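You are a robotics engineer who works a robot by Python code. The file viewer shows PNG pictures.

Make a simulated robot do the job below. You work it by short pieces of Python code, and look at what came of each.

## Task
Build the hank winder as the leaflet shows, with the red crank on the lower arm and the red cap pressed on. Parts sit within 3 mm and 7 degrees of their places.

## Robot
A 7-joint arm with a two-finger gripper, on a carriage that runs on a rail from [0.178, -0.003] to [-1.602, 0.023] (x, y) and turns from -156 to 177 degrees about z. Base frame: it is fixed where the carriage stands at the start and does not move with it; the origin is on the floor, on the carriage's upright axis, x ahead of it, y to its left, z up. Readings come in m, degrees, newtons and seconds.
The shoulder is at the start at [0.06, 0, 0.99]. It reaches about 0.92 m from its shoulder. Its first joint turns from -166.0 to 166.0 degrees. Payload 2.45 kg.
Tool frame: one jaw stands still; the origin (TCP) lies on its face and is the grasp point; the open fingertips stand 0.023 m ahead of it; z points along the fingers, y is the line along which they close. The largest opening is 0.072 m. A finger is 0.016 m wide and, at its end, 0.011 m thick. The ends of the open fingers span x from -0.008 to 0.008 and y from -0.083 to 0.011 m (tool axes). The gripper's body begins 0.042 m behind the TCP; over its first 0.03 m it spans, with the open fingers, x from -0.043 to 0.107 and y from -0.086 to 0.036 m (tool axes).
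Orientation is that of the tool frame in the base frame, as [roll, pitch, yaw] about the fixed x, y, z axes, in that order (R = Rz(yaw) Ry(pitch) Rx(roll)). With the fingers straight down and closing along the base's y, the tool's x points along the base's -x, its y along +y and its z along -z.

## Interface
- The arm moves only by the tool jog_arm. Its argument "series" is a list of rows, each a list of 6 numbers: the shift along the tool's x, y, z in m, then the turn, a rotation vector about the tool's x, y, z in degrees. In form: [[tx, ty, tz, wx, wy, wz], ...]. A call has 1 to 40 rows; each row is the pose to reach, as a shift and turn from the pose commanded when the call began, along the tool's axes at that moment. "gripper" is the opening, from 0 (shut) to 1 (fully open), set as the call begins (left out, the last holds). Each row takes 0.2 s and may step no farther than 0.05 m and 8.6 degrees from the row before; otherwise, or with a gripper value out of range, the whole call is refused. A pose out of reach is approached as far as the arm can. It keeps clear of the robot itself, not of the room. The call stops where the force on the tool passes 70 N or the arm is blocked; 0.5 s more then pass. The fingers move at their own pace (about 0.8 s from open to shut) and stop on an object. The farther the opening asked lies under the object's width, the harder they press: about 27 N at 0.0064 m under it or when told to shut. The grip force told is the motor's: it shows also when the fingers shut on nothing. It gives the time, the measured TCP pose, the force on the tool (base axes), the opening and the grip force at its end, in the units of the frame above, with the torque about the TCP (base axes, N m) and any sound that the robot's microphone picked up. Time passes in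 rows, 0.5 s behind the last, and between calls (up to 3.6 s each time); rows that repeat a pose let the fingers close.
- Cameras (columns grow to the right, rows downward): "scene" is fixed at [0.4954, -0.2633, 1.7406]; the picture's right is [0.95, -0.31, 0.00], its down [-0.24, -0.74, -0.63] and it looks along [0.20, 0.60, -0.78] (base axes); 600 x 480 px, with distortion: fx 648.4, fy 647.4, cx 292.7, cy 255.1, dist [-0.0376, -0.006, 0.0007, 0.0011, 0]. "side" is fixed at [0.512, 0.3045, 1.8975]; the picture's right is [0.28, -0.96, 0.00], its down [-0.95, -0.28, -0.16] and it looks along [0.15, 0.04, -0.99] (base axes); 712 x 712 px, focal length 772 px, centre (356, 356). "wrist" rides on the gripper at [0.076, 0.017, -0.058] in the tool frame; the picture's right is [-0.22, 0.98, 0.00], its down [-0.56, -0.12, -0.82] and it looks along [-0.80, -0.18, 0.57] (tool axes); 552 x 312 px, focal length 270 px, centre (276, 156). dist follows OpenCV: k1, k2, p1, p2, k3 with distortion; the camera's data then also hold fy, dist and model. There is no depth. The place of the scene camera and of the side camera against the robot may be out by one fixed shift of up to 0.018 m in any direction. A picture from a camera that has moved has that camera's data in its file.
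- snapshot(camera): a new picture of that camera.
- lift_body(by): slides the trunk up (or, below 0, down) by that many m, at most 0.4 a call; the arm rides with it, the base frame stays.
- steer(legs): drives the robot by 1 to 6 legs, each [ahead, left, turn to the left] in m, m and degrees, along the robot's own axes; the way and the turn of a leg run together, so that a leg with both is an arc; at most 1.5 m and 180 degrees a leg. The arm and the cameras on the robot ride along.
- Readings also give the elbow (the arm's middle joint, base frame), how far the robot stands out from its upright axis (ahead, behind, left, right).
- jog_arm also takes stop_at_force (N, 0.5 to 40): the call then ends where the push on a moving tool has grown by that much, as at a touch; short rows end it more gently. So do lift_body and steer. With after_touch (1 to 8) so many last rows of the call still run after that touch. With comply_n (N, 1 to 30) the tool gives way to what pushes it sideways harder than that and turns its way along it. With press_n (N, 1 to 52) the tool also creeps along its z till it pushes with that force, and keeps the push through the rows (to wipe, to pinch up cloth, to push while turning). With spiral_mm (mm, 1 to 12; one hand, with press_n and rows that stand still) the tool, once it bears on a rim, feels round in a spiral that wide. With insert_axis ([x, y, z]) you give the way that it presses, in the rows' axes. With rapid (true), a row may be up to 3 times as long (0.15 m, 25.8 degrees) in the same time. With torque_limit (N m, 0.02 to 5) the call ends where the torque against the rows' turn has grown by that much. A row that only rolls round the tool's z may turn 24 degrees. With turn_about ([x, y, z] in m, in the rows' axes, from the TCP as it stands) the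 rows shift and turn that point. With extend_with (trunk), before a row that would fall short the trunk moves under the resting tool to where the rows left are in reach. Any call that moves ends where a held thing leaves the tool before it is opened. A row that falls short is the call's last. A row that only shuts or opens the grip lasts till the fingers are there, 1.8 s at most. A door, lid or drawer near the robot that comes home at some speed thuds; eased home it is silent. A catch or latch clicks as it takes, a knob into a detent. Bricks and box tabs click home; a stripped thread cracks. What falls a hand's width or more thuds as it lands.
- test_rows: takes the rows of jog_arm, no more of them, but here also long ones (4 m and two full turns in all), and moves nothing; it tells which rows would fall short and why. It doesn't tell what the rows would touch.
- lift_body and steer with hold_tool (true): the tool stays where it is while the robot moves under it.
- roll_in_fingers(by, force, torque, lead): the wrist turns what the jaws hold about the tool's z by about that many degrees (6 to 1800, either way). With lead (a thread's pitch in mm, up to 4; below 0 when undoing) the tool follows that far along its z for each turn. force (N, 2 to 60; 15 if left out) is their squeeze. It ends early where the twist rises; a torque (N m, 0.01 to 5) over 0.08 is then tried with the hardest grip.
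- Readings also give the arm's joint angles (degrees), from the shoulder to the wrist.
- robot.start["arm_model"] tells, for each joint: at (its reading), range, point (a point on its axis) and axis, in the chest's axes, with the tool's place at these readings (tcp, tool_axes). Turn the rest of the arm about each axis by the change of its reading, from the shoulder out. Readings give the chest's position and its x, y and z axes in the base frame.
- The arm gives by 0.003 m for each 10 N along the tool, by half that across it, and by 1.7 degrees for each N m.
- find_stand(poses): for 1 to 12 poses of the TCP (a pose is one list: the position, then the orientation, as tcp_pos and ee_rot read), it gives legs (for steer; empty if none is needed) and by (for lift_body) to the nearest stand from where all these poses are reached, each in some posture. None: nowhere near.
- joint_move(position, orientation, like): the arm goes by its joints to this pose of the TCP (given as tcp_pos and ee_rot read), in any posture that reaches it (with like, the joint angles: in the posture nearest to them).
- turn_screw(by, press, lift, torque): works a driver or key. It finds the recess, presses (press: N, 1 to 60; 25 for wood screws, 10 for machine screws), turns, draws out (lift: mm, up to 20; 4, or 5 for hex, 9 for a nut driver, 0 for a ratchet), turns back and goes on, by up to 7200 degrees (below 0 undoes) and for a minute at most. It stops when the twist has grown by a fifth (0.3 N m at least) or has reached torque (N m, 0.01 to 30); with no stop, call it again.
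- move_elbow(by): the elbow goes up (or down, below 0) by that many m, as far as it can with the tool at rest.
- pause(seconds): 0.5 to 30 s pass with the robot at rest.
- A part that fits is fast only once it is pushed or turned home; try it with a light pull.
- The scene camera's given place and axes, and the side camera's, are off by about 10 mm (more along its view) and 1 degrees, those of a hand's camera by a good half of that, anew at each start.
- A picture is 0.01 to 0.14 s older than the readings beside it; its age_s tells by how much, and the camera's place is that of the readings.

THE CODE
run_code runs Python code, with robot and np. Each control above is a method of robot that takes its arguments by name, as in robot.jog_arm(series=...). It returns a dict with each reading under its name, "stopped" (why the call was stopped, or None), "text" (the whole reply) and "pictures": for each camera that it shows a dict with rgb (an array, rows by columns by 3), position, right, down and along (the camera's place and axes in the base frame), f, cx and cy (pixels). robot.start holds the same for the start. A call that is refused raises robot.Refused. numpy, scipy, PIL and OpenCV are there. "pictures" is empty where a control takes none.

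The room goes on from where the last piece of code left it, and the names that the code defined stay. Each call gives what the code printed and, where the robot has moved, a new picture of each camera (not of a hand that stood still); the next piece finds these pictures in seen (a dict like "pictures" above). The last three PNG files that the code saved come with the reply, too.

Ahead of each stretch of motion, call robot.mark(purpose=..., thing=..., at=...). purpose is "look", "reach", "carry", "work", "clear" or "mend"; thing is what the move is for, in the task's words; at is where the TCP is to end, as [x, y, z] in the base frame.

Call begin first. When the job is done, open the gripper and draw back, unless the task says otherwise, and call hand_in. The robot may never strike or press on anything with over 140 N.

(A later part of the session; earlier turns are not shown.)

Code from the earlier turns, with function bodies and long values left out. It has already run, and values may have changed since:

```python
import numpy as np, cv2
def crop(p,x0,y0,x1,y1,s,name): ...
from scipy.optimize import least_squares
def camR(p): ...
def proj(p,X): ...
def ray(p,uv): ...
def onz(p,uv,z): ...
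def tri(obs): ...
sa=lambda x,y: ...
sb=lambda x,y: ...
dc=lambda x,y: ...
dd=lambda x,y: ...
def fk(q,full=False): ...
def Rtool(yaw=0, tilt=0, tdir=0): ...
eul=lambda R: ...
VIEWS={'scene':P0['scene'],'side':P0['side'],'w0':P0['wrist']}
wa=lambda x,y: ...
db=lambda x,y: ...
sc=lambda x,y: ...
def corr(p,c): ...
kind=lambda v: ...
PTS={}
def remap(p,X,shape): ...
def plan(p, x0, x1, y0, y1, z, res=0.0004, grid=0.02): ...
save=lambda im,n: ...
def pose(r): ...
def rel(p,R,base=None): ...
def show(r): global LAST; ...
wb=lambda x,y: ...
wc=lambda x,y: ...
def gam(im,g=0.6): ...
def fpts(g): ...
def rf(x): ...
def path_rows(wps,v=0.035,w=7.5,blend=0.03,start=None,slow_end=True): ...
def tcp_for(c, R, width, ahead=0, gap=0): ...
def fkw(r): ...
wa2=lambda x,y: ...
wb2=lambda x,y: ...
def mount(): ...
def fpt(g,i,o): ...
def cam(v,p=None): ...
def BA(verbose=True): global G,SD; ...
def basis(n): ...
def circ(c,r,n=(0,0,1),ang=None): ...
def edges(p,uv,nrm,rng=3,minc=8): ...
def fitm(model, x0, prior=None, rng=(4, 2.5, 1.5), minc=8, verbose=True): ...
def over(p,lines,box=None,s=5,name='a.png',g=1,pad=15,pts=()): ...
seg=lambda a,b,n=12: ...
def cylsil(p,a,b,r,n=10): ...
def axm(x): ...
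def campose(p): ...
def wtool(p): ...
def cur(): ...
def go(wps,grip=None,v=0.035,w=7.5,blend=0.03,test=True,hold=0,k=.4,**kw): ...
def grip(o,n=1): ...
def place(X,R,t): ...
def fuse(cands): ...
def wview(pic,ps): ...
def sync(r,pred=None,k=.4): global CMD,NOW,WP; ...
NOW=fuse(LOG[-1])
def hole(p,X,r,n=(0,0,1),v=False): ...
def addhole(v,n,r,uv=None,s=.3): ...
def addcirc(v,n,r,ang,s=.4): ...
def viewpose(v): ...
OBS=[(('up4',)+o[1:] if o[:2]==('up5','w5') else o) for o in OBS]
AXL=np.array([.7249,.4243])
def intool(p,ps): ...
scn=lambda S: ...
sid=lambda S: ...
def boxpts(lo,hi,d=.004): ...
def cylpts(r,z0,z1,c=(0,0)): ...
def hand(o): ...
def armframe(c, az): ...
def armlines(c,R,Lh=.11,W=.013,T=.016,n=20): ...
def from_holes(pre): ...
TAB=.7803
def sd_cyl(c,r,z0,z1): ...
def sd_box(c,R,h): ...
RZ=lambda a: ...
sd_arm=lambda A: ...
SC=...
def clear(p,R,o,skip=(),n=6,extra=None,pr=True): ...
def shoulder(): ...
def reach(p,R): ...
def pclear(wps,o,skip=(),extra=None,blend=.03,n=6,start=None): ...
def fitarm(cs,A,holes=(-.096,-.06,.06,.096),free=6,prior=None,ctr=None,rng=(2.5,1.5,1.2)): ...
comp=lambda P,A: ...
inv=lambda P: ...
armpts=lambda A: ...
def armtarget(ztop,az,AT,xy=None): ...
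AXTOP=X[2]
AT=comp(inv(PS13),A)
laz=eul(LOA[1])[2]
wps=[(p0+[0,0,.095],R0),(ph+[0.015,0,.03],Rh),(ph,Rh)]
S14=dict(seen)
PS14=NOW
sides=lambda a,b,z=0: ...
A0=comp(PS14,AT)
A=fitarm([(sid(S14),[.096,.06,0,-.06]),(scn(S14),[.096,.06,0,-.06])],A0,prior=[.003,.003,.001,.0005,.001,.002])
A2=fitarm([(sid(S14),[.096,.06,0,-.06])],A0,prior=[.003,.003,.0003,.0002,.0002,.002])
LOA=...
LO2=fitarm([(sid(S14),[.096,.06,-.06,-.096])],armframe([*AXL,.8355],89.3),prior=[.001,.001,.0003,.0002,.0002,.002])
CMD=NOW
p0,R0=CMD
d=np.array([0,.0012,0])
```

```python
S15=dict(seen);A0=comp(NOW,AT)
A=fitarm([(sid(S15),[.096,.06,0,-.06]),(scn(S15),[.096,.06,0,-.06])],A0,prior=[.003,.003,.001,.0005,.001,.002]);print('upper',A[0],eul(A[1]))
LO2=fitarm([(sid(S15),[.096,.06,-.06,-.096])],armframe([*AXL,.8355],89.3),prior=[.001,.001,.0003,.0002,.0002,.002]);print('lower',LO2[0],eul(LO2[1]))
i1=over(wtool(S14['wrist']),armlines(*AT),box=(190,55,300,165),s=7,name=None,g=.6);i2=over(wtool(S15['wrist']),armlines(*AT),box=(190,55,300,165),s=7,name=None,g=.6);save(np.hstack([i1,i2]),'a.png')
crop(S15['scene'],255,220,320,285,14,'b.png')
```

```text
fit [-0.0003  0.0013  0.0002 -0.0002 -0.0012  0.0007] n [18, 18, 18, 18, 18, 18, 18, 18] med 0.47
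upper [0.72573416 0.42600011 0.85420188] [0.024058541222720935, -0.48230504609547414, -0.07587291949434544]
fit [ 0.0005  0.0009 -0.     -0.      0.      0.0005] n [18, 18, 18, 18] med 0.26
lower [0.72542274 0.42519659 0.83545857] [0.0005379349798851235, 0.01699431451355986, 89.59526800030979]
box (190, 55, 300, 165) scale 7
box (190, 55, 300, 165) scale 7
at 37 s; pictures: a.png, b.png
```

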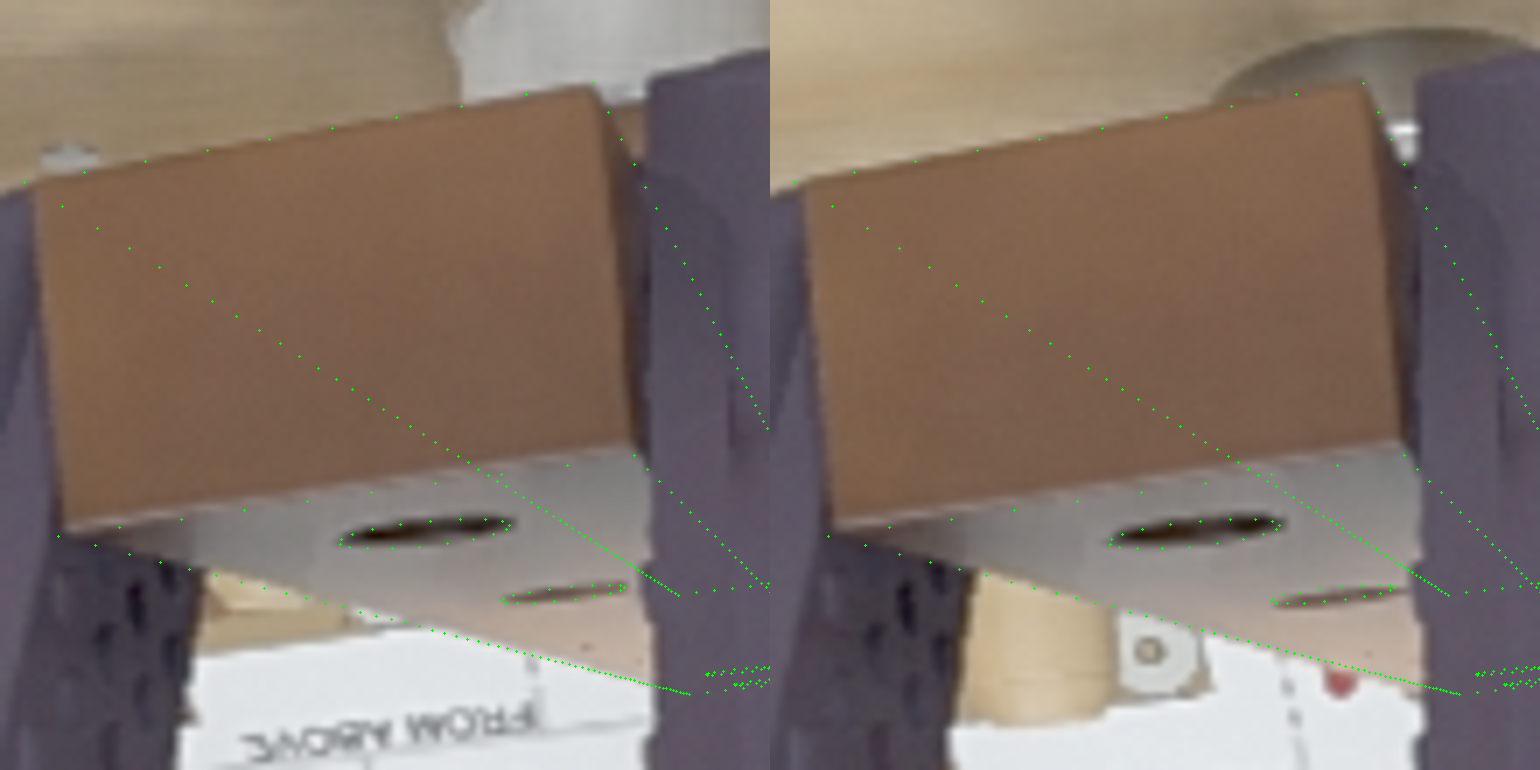

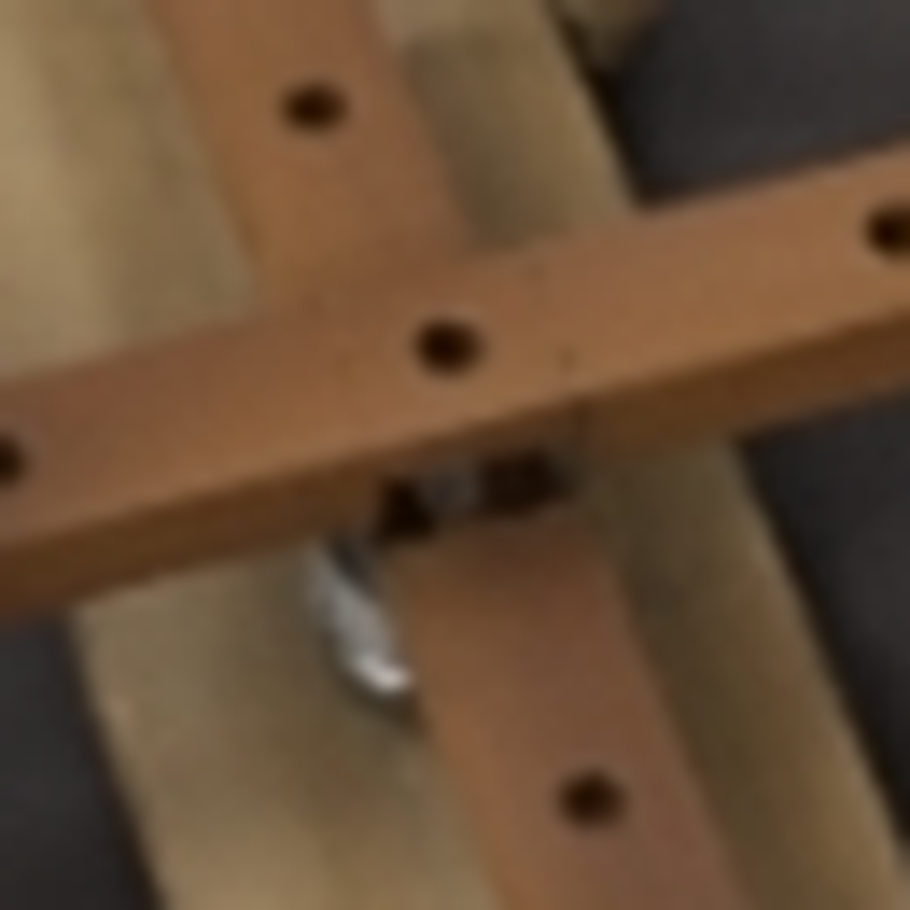

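```python
p0,R0=CMD
d=np.array([-.0002,-.0008,0])
r=go([(p0+d+[0,0,-.001],R0),(p0+d+[0,0,-.0192],R0)],v=.004,blend=.0005,stop_at_force=4.5)
print(comp(NOW,AT)[0])
```

```text
{'t': 38.8, 'stopped': None, 'tcp_pos': [0.6222, 0.4382, 0.8364], 'ee_rot': [-179.8, 32.9, -179.7], 'force': [1.0, -1.8, -0.4], 'ft_torque': [0.04, -0.02, -0.01], 'opening': 0.0257, 'grip_force': 27.0, 'joint angles': [-50.8, 56.3, -48.5, 106.1, 41.6, 16.7, 12.6]}
  > joints allow a turn about the tool's z of: [200.0, -280.0]
  now [0.6228 0.4386 0.8371] err mm [-0.5  1.2 -0.8] deg [ 0.06 -0.09  0.03] spread [0.7 1.2 1.2]
[0.72549551 0.42481648 0.83441651]
at 39 s; pictures: scene, wrist, side
```

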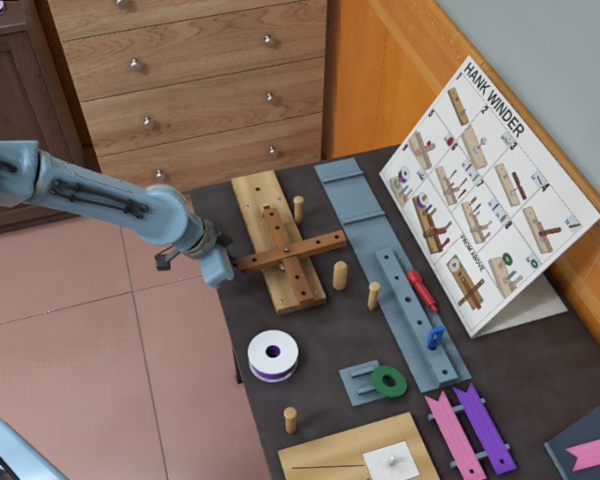

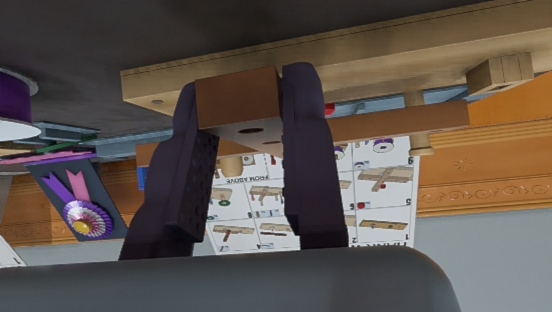

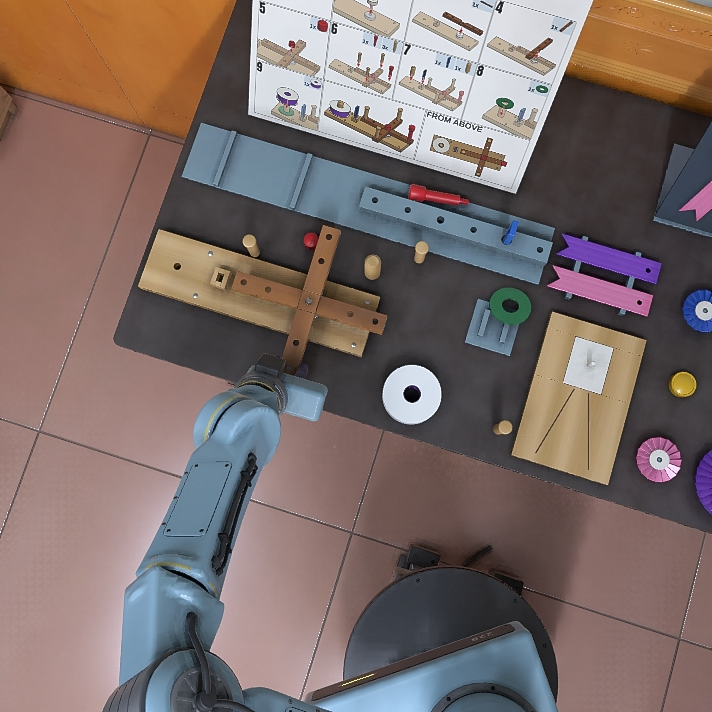

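```python
S16=dict(seen)
def fitcross(S,az=-.3,hs=(.096,.06,-.06,-.096),hl=(.096,.06,-.06,-.096)):
    U=fitarm([(sid(S),list(hs))],armframe([.7254,.425,.8352],az),prior=[.001,.001,.0002,.0002,.0002,.004],rng=(3,2,1.2));Lw=fitarm([(sid(S),list(hl))],armframe([.7254,.425,.8352],az+90),prior=[.001,.001,.0002,.0002,.0002,.004],rng=(3,2,1.2))
    print('upper',U[0].round(4),round(eul(U[1])[2],2),'lower',Lw[0].round(4),round(eul(Lw[1])[2],2));SC['up']=sd_arm(U);SC['lo']=sd_arm(Lw);return U,Lw
UA,LOA=fitcross(S16,hs=(.096,.06,-.06))
w5,w6,w8=cam('w5'),cam('w6'),cam('w8')
def capm(x):
    out=[]
    for c in(w5,w6):
        a=np.degrees(np.arctan2(*(c['position']-np.r_[x[:2],0])[[1,0]]))
        out+=[(c,l) for l in cylsil(c,[x[0],x[1],TAB+.002],[x[0],x[1],x[3]-.001],x[2])]+[(c,circ([x[0],x[1],TAB],x[2],ang=a+np.arange(-70,71,10))),(c,circ([x[0],x[1],x[3]],x[2],ang=a+np.arange(-70,71,10)))]
    return out
CP=fitm(capm,[*PTS['cap'][:2],.011,.794])
i1=over(w6,[circ([CP[0],CP[1],z],CP[2]) for z in(TAB,CP[3])]+[circ([CP[0],CP[1],CP[3]+.002],.006)],box=(60,95,135,165),s=10,name=None,g=.7)
i2=over(w8,[circ([CP[0],CP[1],z],CP[2]) for z in(TAB,CP[3])]+[circ([CP[0],CP[1],CP[3]+.002],.006)],box=(375,0,480,100),s=7,name=None,g=.7);save(np.hstack([i1,i2]),'a.png')
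SC['cap']=sd_cyl(CP[:2],CP[2],TAB,.797)
for yw in(65,70,75,80):
    R=Rtool(yw);p=tcp_for([CP[0],CP[1],TAB+.004+.023],R,2*CP[2],0,.001);print(yw,p.round(4));clear(p,R,.029,skip=['cap','table'])
```

```text
fit [-0.0004  0.0007  0.     -0.     -0.0051  0.0001] n [18, 18, 18] med 0.24
fit [-0.0002  0.0003 -0.     -0.0001  0.     -0.0001] n [18, 18, 18, 18] med 0.29
upper [0.725  0.4257 0.8352] -0.22 lower [0.7252 0.4253 0.8352] 89.61
fit [0.8219 0.4545 0.011  0.7948] n [9, 10, 15, 15, 9, 10, 15, 15] med 0.92
box (60, 95, 135, 165) scale 10
box (375, 0, 480, 100) scale 7
65 [0.811  0.4596 0.8073]
  reach 0.7247 [(0.9, 'mov', 'up'), (8.5, 'block', 'up'), (10.6, 'mov', 'tray'), (13.1, 'fix', 'up'), (24.0, 'cam', 'lo'), (24.0, 'cam', 'up')]
70 [0.8106 0.4587 0.8073]
  reach 0.7238 [(2.0, 'mov', 'up'), (8.5, 'block', 'up'), (10.4, 'mov', 'tray'), (11.8, 'fix', 'up'), (23.7, 'cam', 'spin'), (24.4, 'fix', 'board')]
75 [0.8103 0.4577 0.8073]
  reach 0.7230 [(3.2, 'mov', 'up'), (8.5, 'block', 'up'), (10.3, 'mov', 'tray'), (10.6, 'fix', 'up'), (16.5, 'cam', 'spin'), (24.5, 'fix', 'board')]
80 [0.8101 0.4566 0.8073]
  reach 0.7222 [(4.7, 'mov', 'up'), (8.6, 'block', 'up'), (9.4, 'fix', 'up'), (10.2, 'cam', 'spin'), (10.5, 'mov', 'tray'), (24.7, 'fix', 'board')]
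at 39 s; pictures: a.png
```

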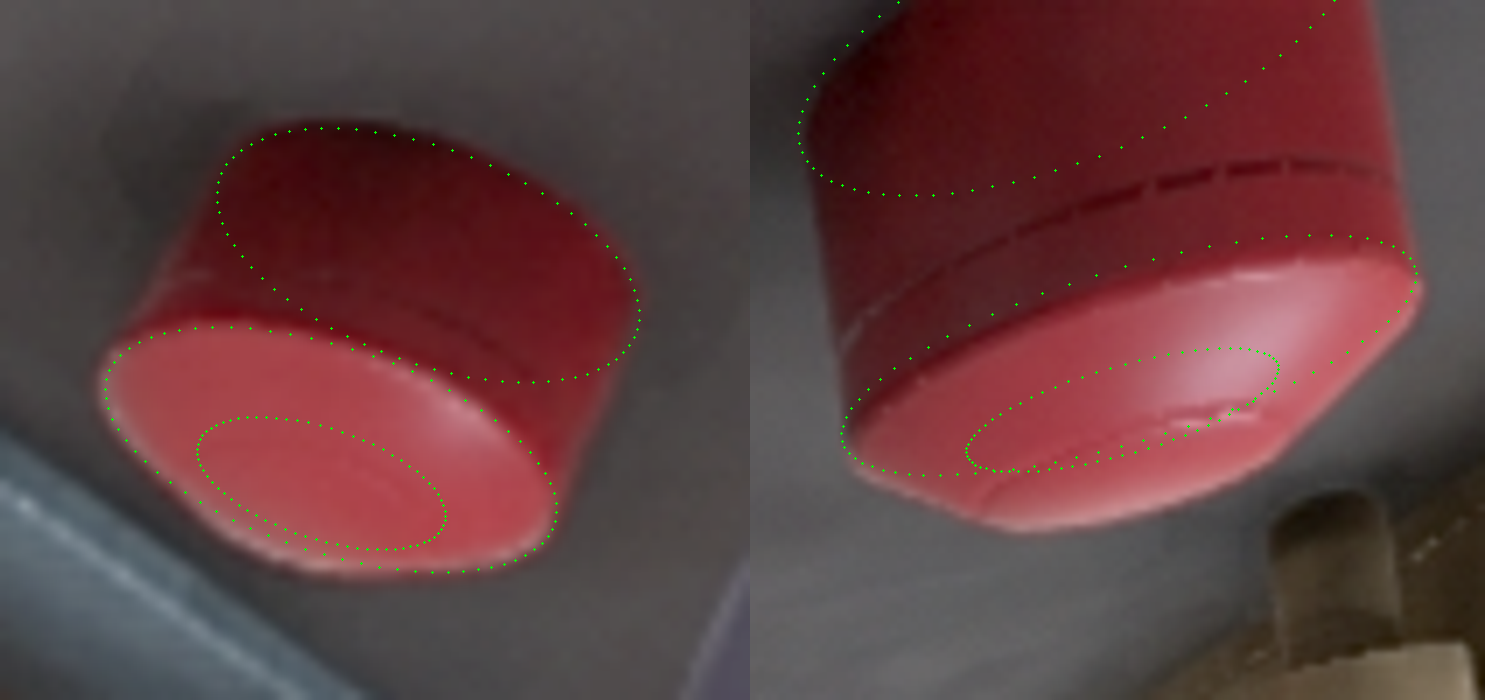

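```python
A0=comp(NOW,AT);print('rigid',A0[0],eul(A0[1]))
A=fitarm([(sid(S16),[.096,.06,-.06]),(scn(S16),[.096,.06,-.06])],armframe([.7254,.425,.838],-.3),prior=[.003,.003,.005,.0005,.01,.002],rng=(4,2.5,1.2));print('upper',A[0],eul(A[1]))
B=fitarm([(sid(S16),[.096,.06,-.06,-.096]),(scn(S16),[.096,.06,-.096,-.06])],armframe([*AXL,.8355],89.3),prior=[.003,.003,.005,.01,.001,.002]);print('lower',B[0],eul(B[1]))
i1=over(wtool(S14['wrist']),armlines(*AT),box=(190,55,300,165),s=7,name=None,g=.6);i2=over(wtool(S16['wrist']),armlines(*AT),box=(190,55,300,165),s=7,name=None,g=.6);save(np.hstack([i1,i2]),'a.png')
crop(S16['scene'],225,200,355,310,10,'b.png')
```

```text
rigid [0.72549551 0.42481648 0.83441651] [0.1737525663646665, 0.13528033886804297, -0.45469118123020585]
fit [-0.0009  0.0003  0.0001 -0.0001 -0.0039  0.0003] n [18, 18, 18, 18, 18, 18] med 0.44
upper [0.72446427 0.42533875 0.83810782] [-0.07656742871793427, -2.230411107152287, -0.13560168687823368]
fit [ 0.0002  0.001   0.0001 -0.0005  0.0002  0.0005] n [18, 18, 18, 18, 18, 18, 18, 18] med 0.46
lower [0.72513303 0.42528474 0.83557477] [0.12741822564836258, 0.2711087140985829, 89.55832731083586]
box (190, 55, 300, 165) scale 7
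box (190, 55, 300, 165) scale 7
at 39 s; pictures: a.png, b.png
```

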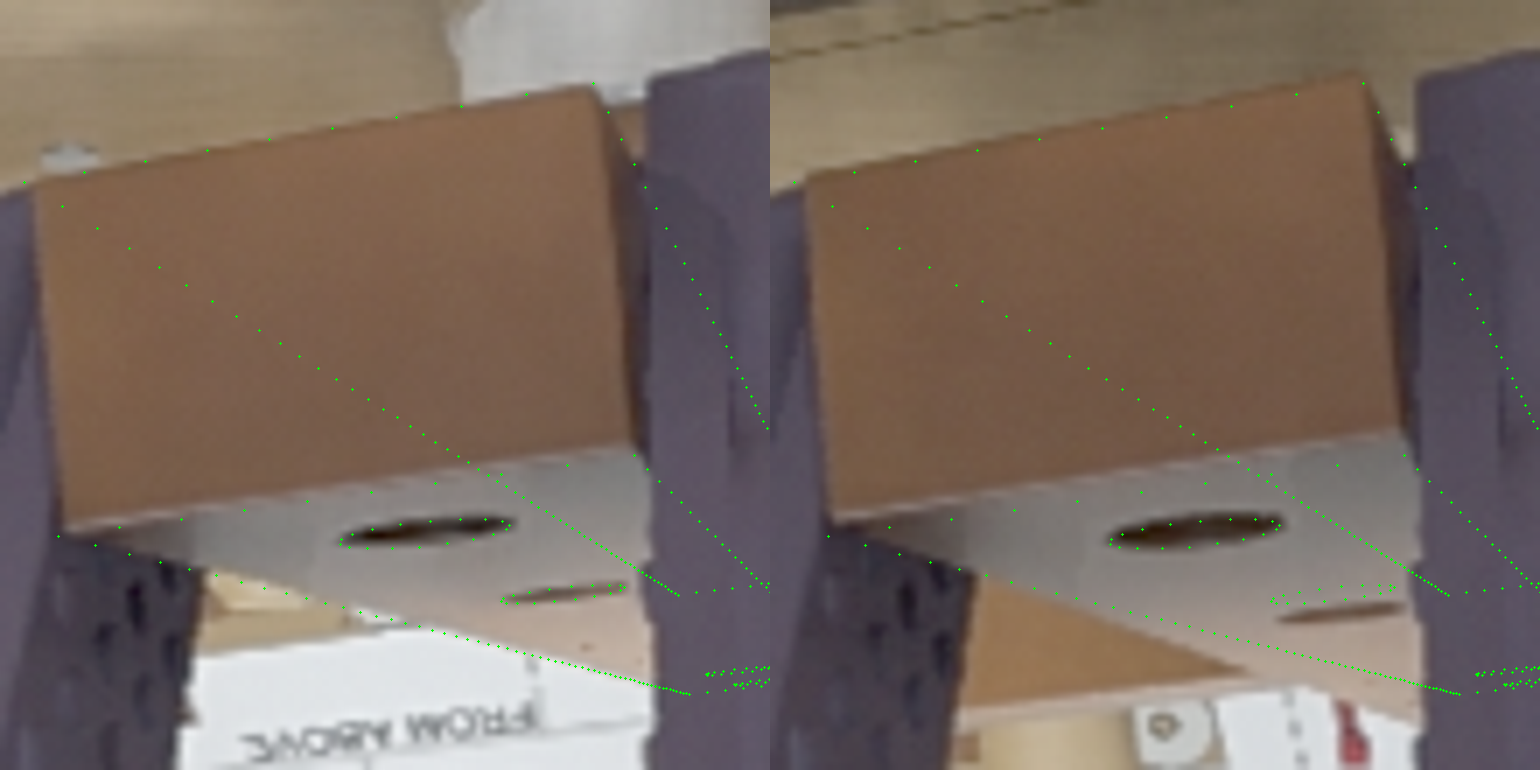

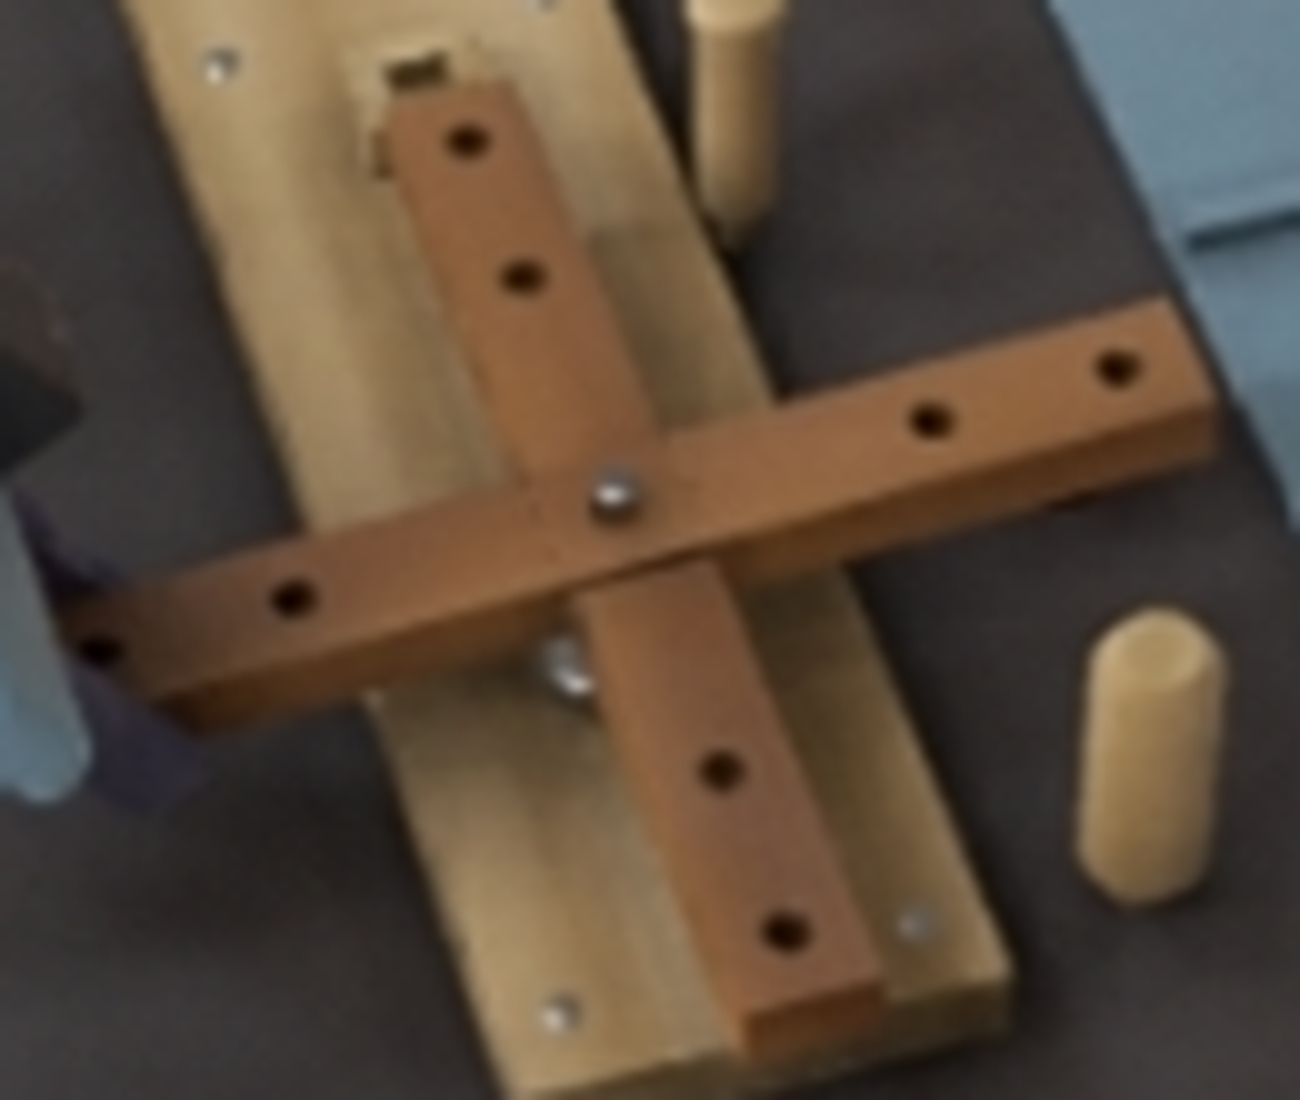

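```python
robot.mark(purpose='clear',thing='upper arm',at=list(CMD[0]+[0,0.003,.07]))
grip(.031)
S={k:robot.snapshot(camera=k)['pictures'][k] for k in('scene','side')}
A=fitarm([(sid(S),[.096,.06,-.06]),(scn(S),[.096,.06,-.06])],armframe([.7254,.425,.836],-.3),prior=[.003,.003,.005,.0005,.01,.002],rng=(4,2.5,1.2));print('upper',A[0],eul(A[1]))
crop(S['scene'],225,200,355,310,10,'b.png')
```

```text
{'t': 39.6, 'stopped': None, 'tcp_pos': [0.6228, 0.4383, 0.837], 'ee_rot': [-179.9, 32.9, -179.7], 'force': [-0.4, -1.0, -0.5], 'ft_torque': [0.0, 0.02, -0.01], 'opening': 0.0304, 'grip_force': 0.1, 'joint angles': [-50.6, 56.2, -48.4, 106.1, 41.6, 16.7, 12.6]}
  > mean force: [0.04, -0.15, 0.0]
  > joints allow a turn about the tool's z of: [200.0, -280.0]
  now [0.6232 0.4384 0.8372] err mm [ 0.4  0.2 -0.1] deg [ 0.06 -0.02 -0.02] spread [0.8 0.8 0.5]
fit [-0.0006 -0.0002 -0.0002 -0.0001  0.0002  0.001 ] n [18, 18, 18, 18, 18, 18] med 0.49
upper [0.7248104  0.42483931 0.83579074] [-0.08389804913136449, 0.11119320712620964, 0.25808327370412615]
at 40 s; pictures: scene, wrist, side, b.png
```

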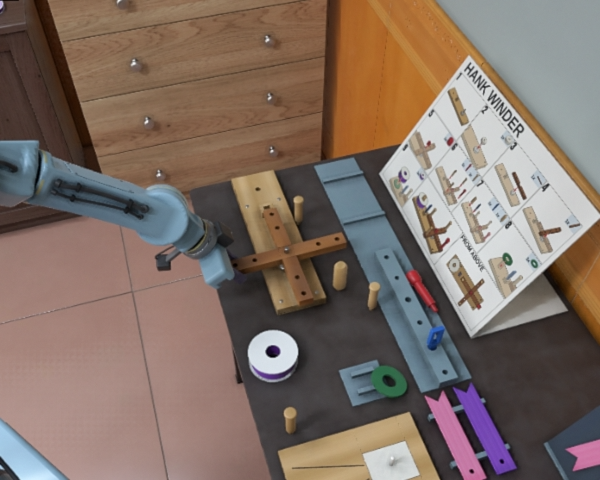

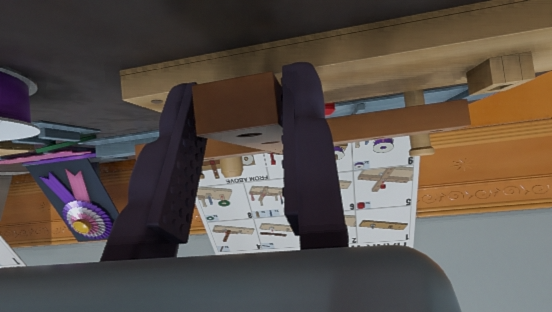

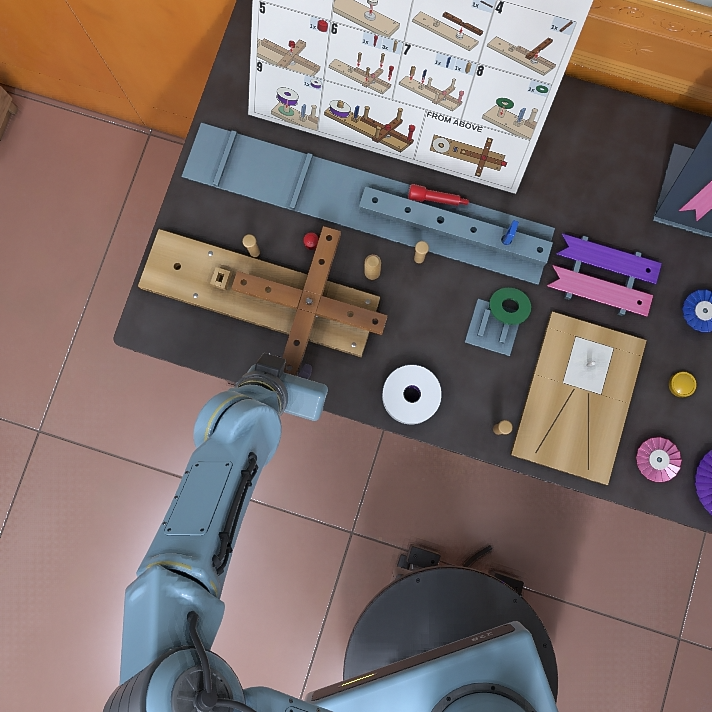

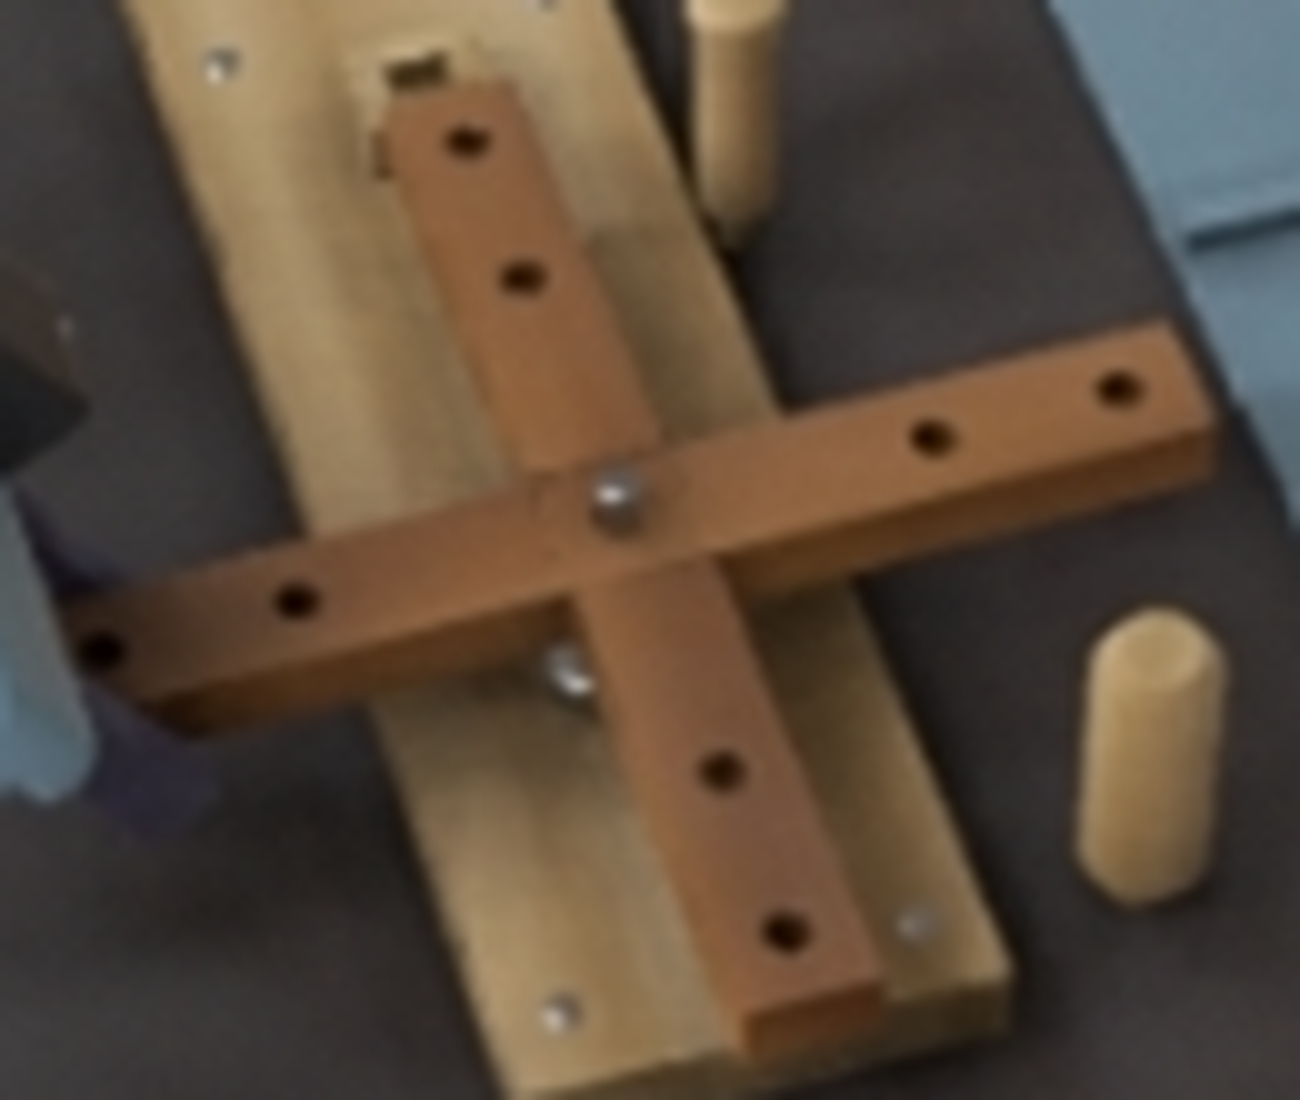

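```python
S17=dict(seen)
def fitcross(S,az=0,hs=(.096,.06,-.06,-.096),hl=(.096,.06,-.06,-.096),both=True):
    out=[]
    for a,h in((az,hs),(az+90,hl)):
        cs=[(sid(S),list(h))]+([(scn(S),list(h))] if both else [])
        out.append(fitarm(cs,armframe([.7252,.425,.8356],a),prior=[.002,.002,.002,.001,.001,.006],rng=(3,2,1.2)))
    U,Lw=out;print('upper',U[0].round(4),np.round(eul(U[1]),2),'lower',Lw[0].round(4),np.round(eul(Lw[1]),2));SC['up']=sd_arm(U);SC['lo']=sd_arm(Lw);return U,Lw
UA,LOA=fitcross(S17,hs=(.096,.06,-.06))
RC=Rtool(78);pC=tcp_for([CP[0],CP[1],TAB+.0045+.023],RC,.022,0,.001)
p0,R0=CMD
wps=[(p0+[-.002,.0015,.004],R0),(p0+[-.004,.0015,.065],R0),(pC+[-.015,-.008,.092],RC),(pC+[0,0,.058],RC)]
pclear(wps,.031,blend=[.003,.035,.02],n=8);pclear([(pC,RC)],.029,start=wps[-1],skip=['cap','table'])
robot.mark(purpose='reach',thing='red cap',at=list(pC))
r=go(wps,blend=[.003,.035,.02],w=7.5)
```

```text
fit [-0.0004 -0.0002  0.0001 -0.0196 -0.      0.0004] n [18, 18, 18, 18, 18, 18] med 0.26
fit [-0.0001  0.0002 -0.0001 -0.0005  0.0002 -0.0006] n [18, 18, 18, 18, 18, 18, 18, 18] med 0.49
upper [0.7248 0.4248 0.8357] [-11.22   0.01   0.24] lower [0.7251 0.4252 0.8355] [ 0.12  0.28 89.64]
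  path: reach 0.7247 [(0.1, 'mov', 'up'), (2.3, 'fix', 'up'), (31.7, 'fix', 'axle'), (32.2, 'mov', 'axle'), (37.1, 'fix', 'table'), (37.2, 'mov', 'table'), (40.2, 'fix', 'lo'), (41.1, 'block', 'up')]
  path: reach 0.7244 [(4.6, 'mov', 'up'), (10.3, 'fix', 'up'), (10.6, 'mov', 'tray'), (12.8, 'cam', 'spin'), (14.6, 'block', 'up'), (24.6, 'fix', 'board')]
{'t': 43.0, 'stopped': None, 'tcp_pos': [0.8097, 0.4574, 0.8656], 'ee_rot': [-179.9, -0.3, -101.8], 'force': [0.8, -0.2, 0.8], 'ft_torque': [-0.01, 0.02, 0.01], 'opening': 0.0304, 'grip_force': 0.1, 'joint angles': [-5.0, 73.4, -18.5, 29.0, -10.9, 94.6, -75.4]}
  > joints allow a turn about the tool's z of: [260.0, -100.0]
  now [0.8099 0.4572 0.8656] err mm [-0.4  0.3 -0.2] deg [-0.38 -0.12  0.2 ] spread [1.3 2.  0.1]
at 43 s; pictures: scene, wrist, side
```

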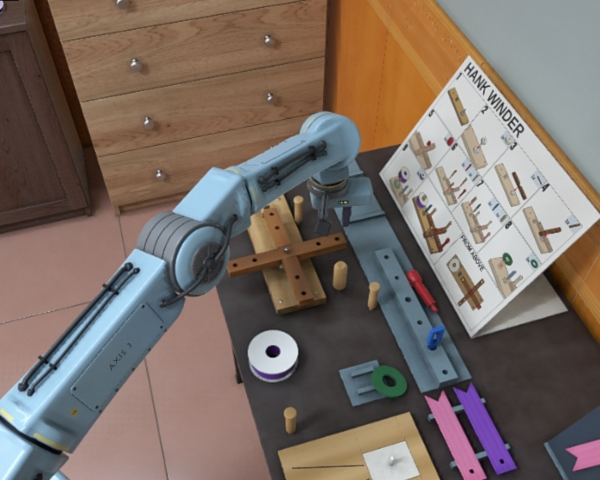

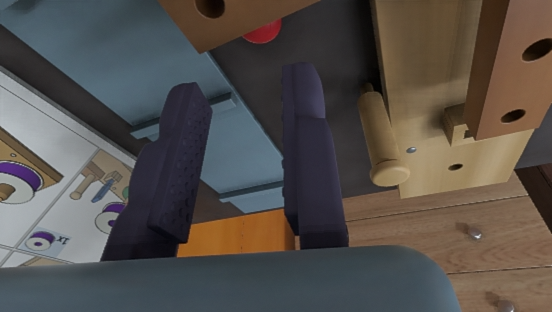

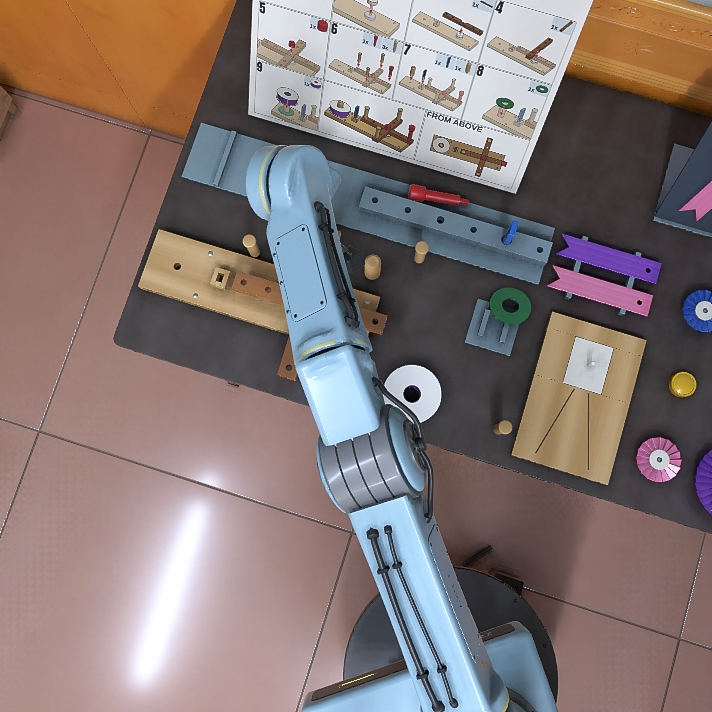

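```python
def fitm(model,x0,prior=None,rng=(4,2.5,1.5),minc=8,verbose=True):
    x=np.array(x0,float);x0=x.copy()
    for rg in rng:
        E=[]
        for p,X in model(x):
            uv=proj(p,X);t=np.gradient(uv,axis=0);t/=np.linalg.norm(t,axis=1)[:,None];n=np.c_[t[:,1],-t[:,0]]
            e,ok=edges(p,uv,n,rg,minc);E.append((e,n,ok))
        def f(x):
            r=np.concatenate([((proj(p,X)-e)*n).sum(1)[ok]/.4 for (p,X),(e,n,ok) in zip(model(x),E)])
            r=np.sign(r)*np.sqrt(np.log1p(r*r))
            return np.r_[r,(x-x0)/np.array(prior if prior is not None else 1.)]
        s=least_squares(f,x,x_scale=.001);x=s.x
    if verbose: print('fit',x.round(4),'n',[int(e[2].sum()) for e in E],'med',np.median(np.abs(s.fun)).round(2))
    return x
S18=dict(seen);VIEWS['w18']=wview(S18['wrist'],NOW)
UA=armframe(UA[0],.24);SC['up']=sd_arm(UA)
addhole('w18','bhole',.005,(456,167));addhole('w18','s2',.0036,(411,150));OBS.append(('pegA','w18',(390,176),.8))
w18=cam('w18')
over(w18,armlines(*UA)+armlines(*LOA)+[circ([CP[0],CP[1],z],CP[2]) for z in(TAB,CP[3])]+[circ(PTS['pegA'],.0098)],box=(150,0,552,200),s=3.8,name='a.png',g=.8)
x=fitm(lambda x:[(w18,circ([x[0],x[1],CP[3]],.011,ang=np.arange(10,150,6)))],CP[:2],prior=[.002,.002])
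```

```text
w18 bhole [455.4 167.2] [0.4 0.9] r 5.1
w18 s2 [411.4 150.4] [0.2 1.1] r 3.6
box (150, 0, 552, 200) scale 3.8
fit [0.822  0.4551] n [23] med 0.24
at 43 s; pictures: a.png
```

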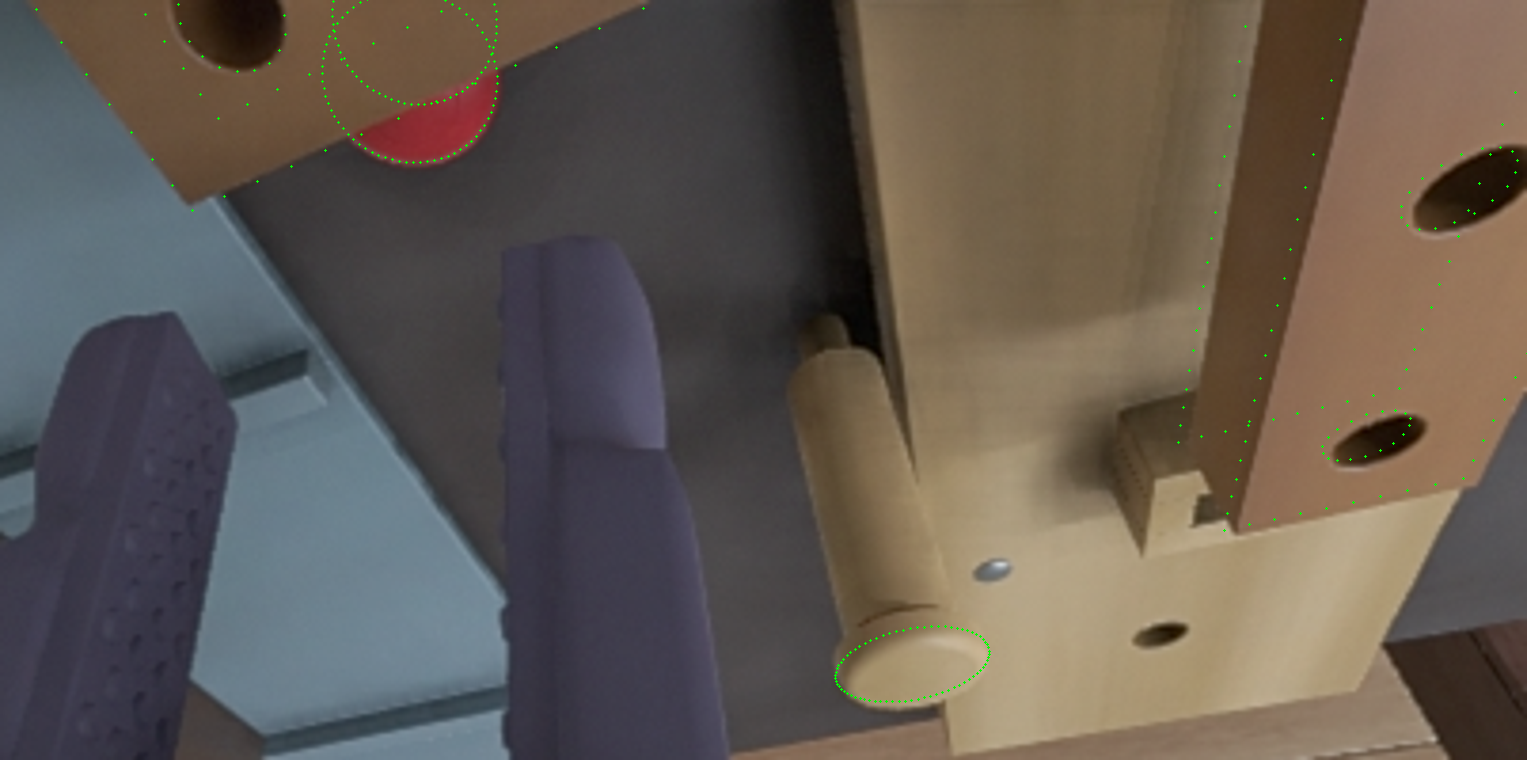

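```python
pC=tcp_for([.822,.455,TAB+.0045+.023],RC,.022,0,.001)
r=go([(pC+[-.001,.001,.02],RC),(pC,RC)],v=.015,blend=.005,stop_at_force=5)
if r['stopped'] is None: grip(.01)
```

```text
{'t': 45.8, 'stopped': None, 'tcp_pos': [0.8098, 0.459, 0.8091], 'ee_rot': [-179.8, -0.2, -101.9], 'force': [-1.0, 1.1, 0.1], 'ft_torque': [-0.04, 0.01, 0.0], 'opening': 0.0304, 'grip_force': 0.1, 'joint angles': [-4.9, 77.4, -17.1, 30.2, -8.6, 87.8, -72.5]}
  > joints allow a turn about the tool's z of: [260.0, -110.0]
  now [0.81   0.4589 0.8081] err mm [-0.4  1.6  0.6] deg [-0.28 -0.13  0.12] spread [0.9 1.5 1.6]
{'t': 46.5, 'stopped': None, 'tcp_pos': [0.8099, 0.459, 0.809], 'ee_rot': [-179.8, -0.2, -101.9], 'force': [0.6, -0.8, -1.5], 'ft_torque': [-0.01, 0.02, 0.02], 'opening': 0.0209, 'grip_force': 27.2, 'joint angles': [-4.8, 77.4, -17.1, 30.2, -8.7, 87.8, -72.5]}
  > mean force: [0.08, 0.03, 0.17]
  > joints allow a turn about the tool's z of: [260.0, -110.0]
  now [0.81   0.4588 0.8082] err mm [-0.2  0.8  0.3] deg [-0.2  -0.09  0.05] spread [1.7 0.3 1.5]
at 47 s; pictures: scene, wrist, side
```

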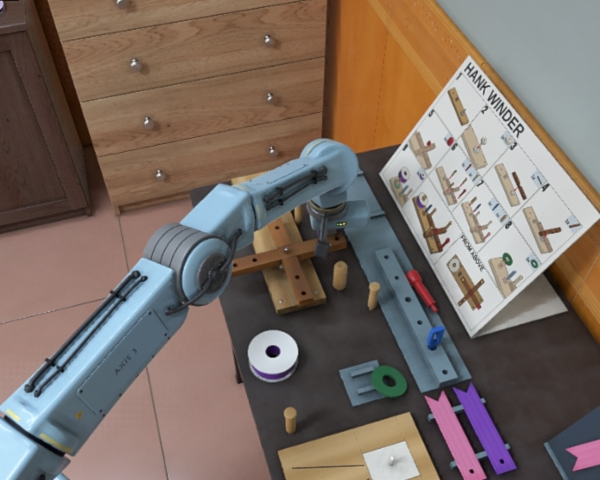

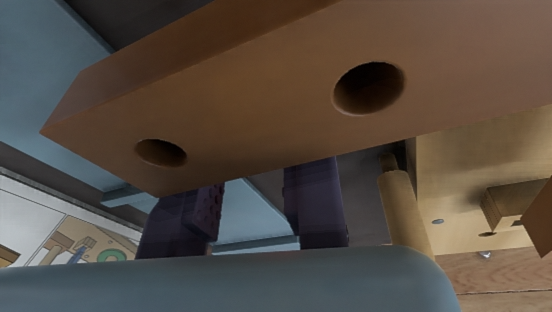

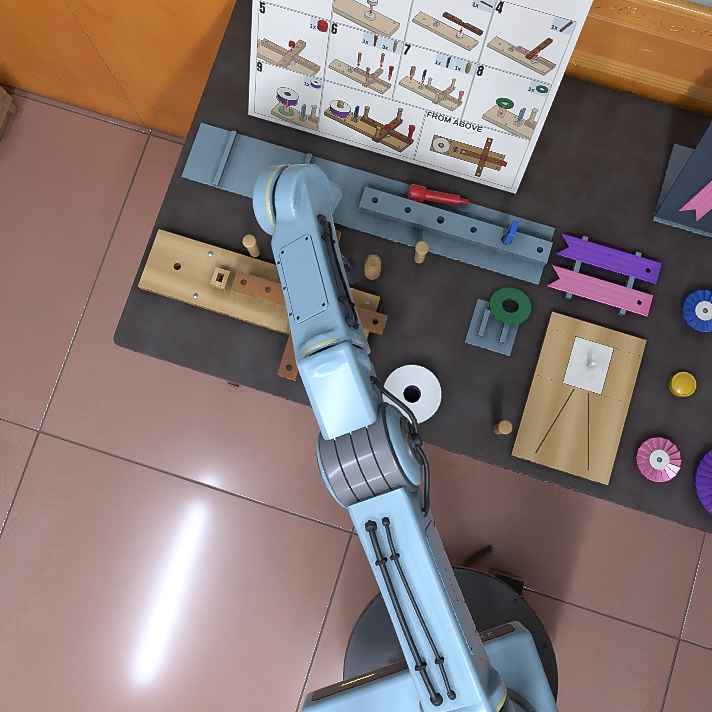

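```python
S19=dict(seen);PS19=NOW
ct0=np.array([.0015,-.0107,NOW[0][2]-TAB])
ph=place([*AXL,AXTOP+.011],RC,ct0);p0,R0=CMD
wps=[(p0+[0,.002,.012],RC),(p0+[0,.002,.082],RC),(ph+[.008,.003,.01],RC),(ph,RC)]
pclear(wps,.021,blend=[.005,.02,.008],skip=['cap'],extra=cylpts(.011,ct0[2]-.018,ct0[2],ct0[:2]),n=8)
robot.mark(purpose='carry',thing='red cap',at=list(place([*AXL,.836],RC,ct0)))
r=go(wps,blend=[.005,.02,.008],v=.03)
```

```text
path: reach 0.7268 [(4.2, 'held', 'table'), (6.0, 'mov', 'up'), (7.2, 'held', 'up'), (9.0, 'fix', 'table'), (9.1, 'mov', 'table'), (11.9, 'fix', 'up'), (11.9, 'held', 'axle'), (15.9, 'mov', 'axle')]
{'t': 48.6, 'stopped': None, 'tcp_pos': [0.7142, 0.429, 0.8857], 'ee_rot': [-179.7, 0.2, -101.9], 'force': [-0.7, 0.3, -0.3], 'ft_torque': [-0.01, 0.0, -0.02], 'opening': 0.0209, 'grip_force': 26.8, 'joint angles': [-13.7, 52.2, -18.7, 73.1, -0.8, 67.1, -68.9]}
  > joints allow a turn about the tool's z of: [320.0, -130.0]
  now [0.7145 0.4287 0.8858] err mm [-0.3  1.   0.4] deg [ 0.17 -0.22  0.07] spread [0.4 1.3 1.1]
at 49 s; pictures: scene, wrist, side
```

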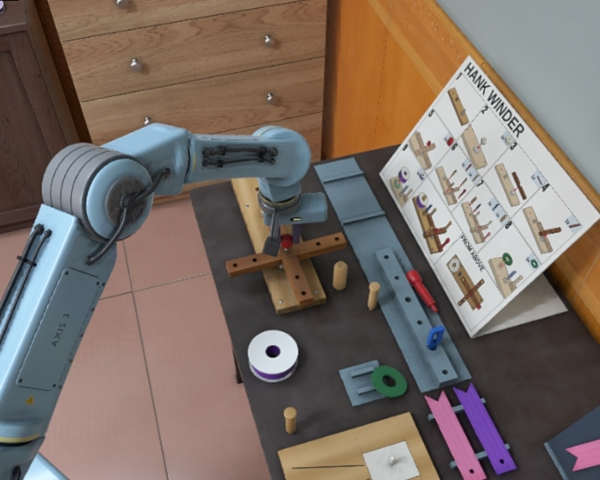

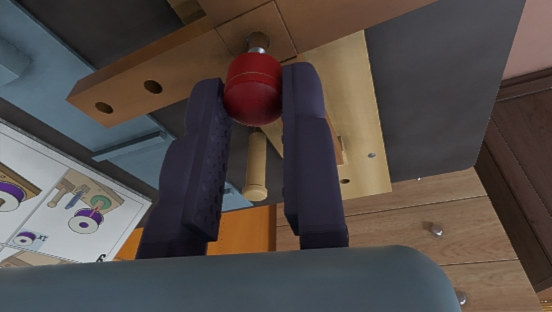

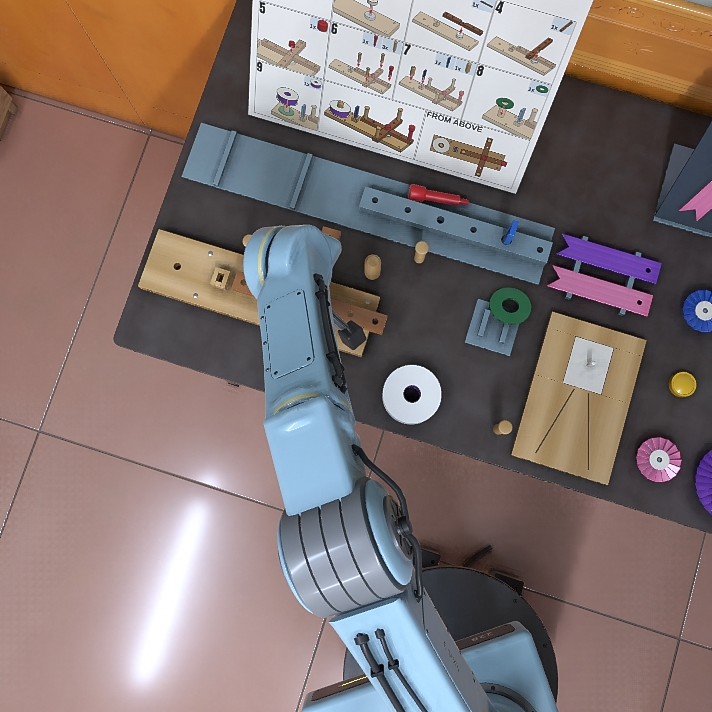

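```python
S20=dict(seen);PS20=NOW;VIEWS['w20']=wview(S20['wrist'],NOW);ct=wtool(S20['wrist']);w20=cam('w20')
def capt(x): return [(ct,circ([x[0],x[1],x[2]],.011,ang=np.arange(-55,70,5))),(ct,circ([x[0],x[1],x[2]-.015],.011,ang=np.arange(130,260,5))),(ct,circ([x[0],x[1],x[2]-.015],.011,ang=np.arange(-60,60,5)))]
CT=fitm(capt,[.0015,-.0107,.0278],prior=[.003,.001,.0007],rng=(5,2.5,1.5))
ls=[circ([CT[0],CT[1],CT[2]-h],.011) for h in(0,.015)]
ax=fitm(lambda x:[(w20,circ([x[0],x[1],.8356],.0044,ang=np.arange(180,340,8)))]+[(w20,l) for l in cylsil(w20,[x[0],x[1],.837],[x[0],x[1],.844],.004)],AXL,prior=[.002,.002])
ti=inv(PS20);tt=lambda X:X@ti[1].T+ti[0]
over(ct,ls+[tt(circ([*ax,.8356],.0044)),tt(circ([*ax,AXTOP],.0028)),tt(circ([*ax,AXTOP-.0012],.004))],box=(205,15,305,135),s=9,g=.6)
print('cap bottom',PS20[0]+PS20[1]@CT,'axle',ax)
```

```text
fit [ 0.0004 -0.0108  0.0288] n [25, 25, 10] med 0.44
fit [0.724  0.4248] n [15, 9, 5] med 0.76
box (205, 15, 305, 135) scale 9
cap bottom [0.72506968 0.42616424 0.85702238] axle [0.72400365 0.42475919]
at 49 s; pictures: a.png
```

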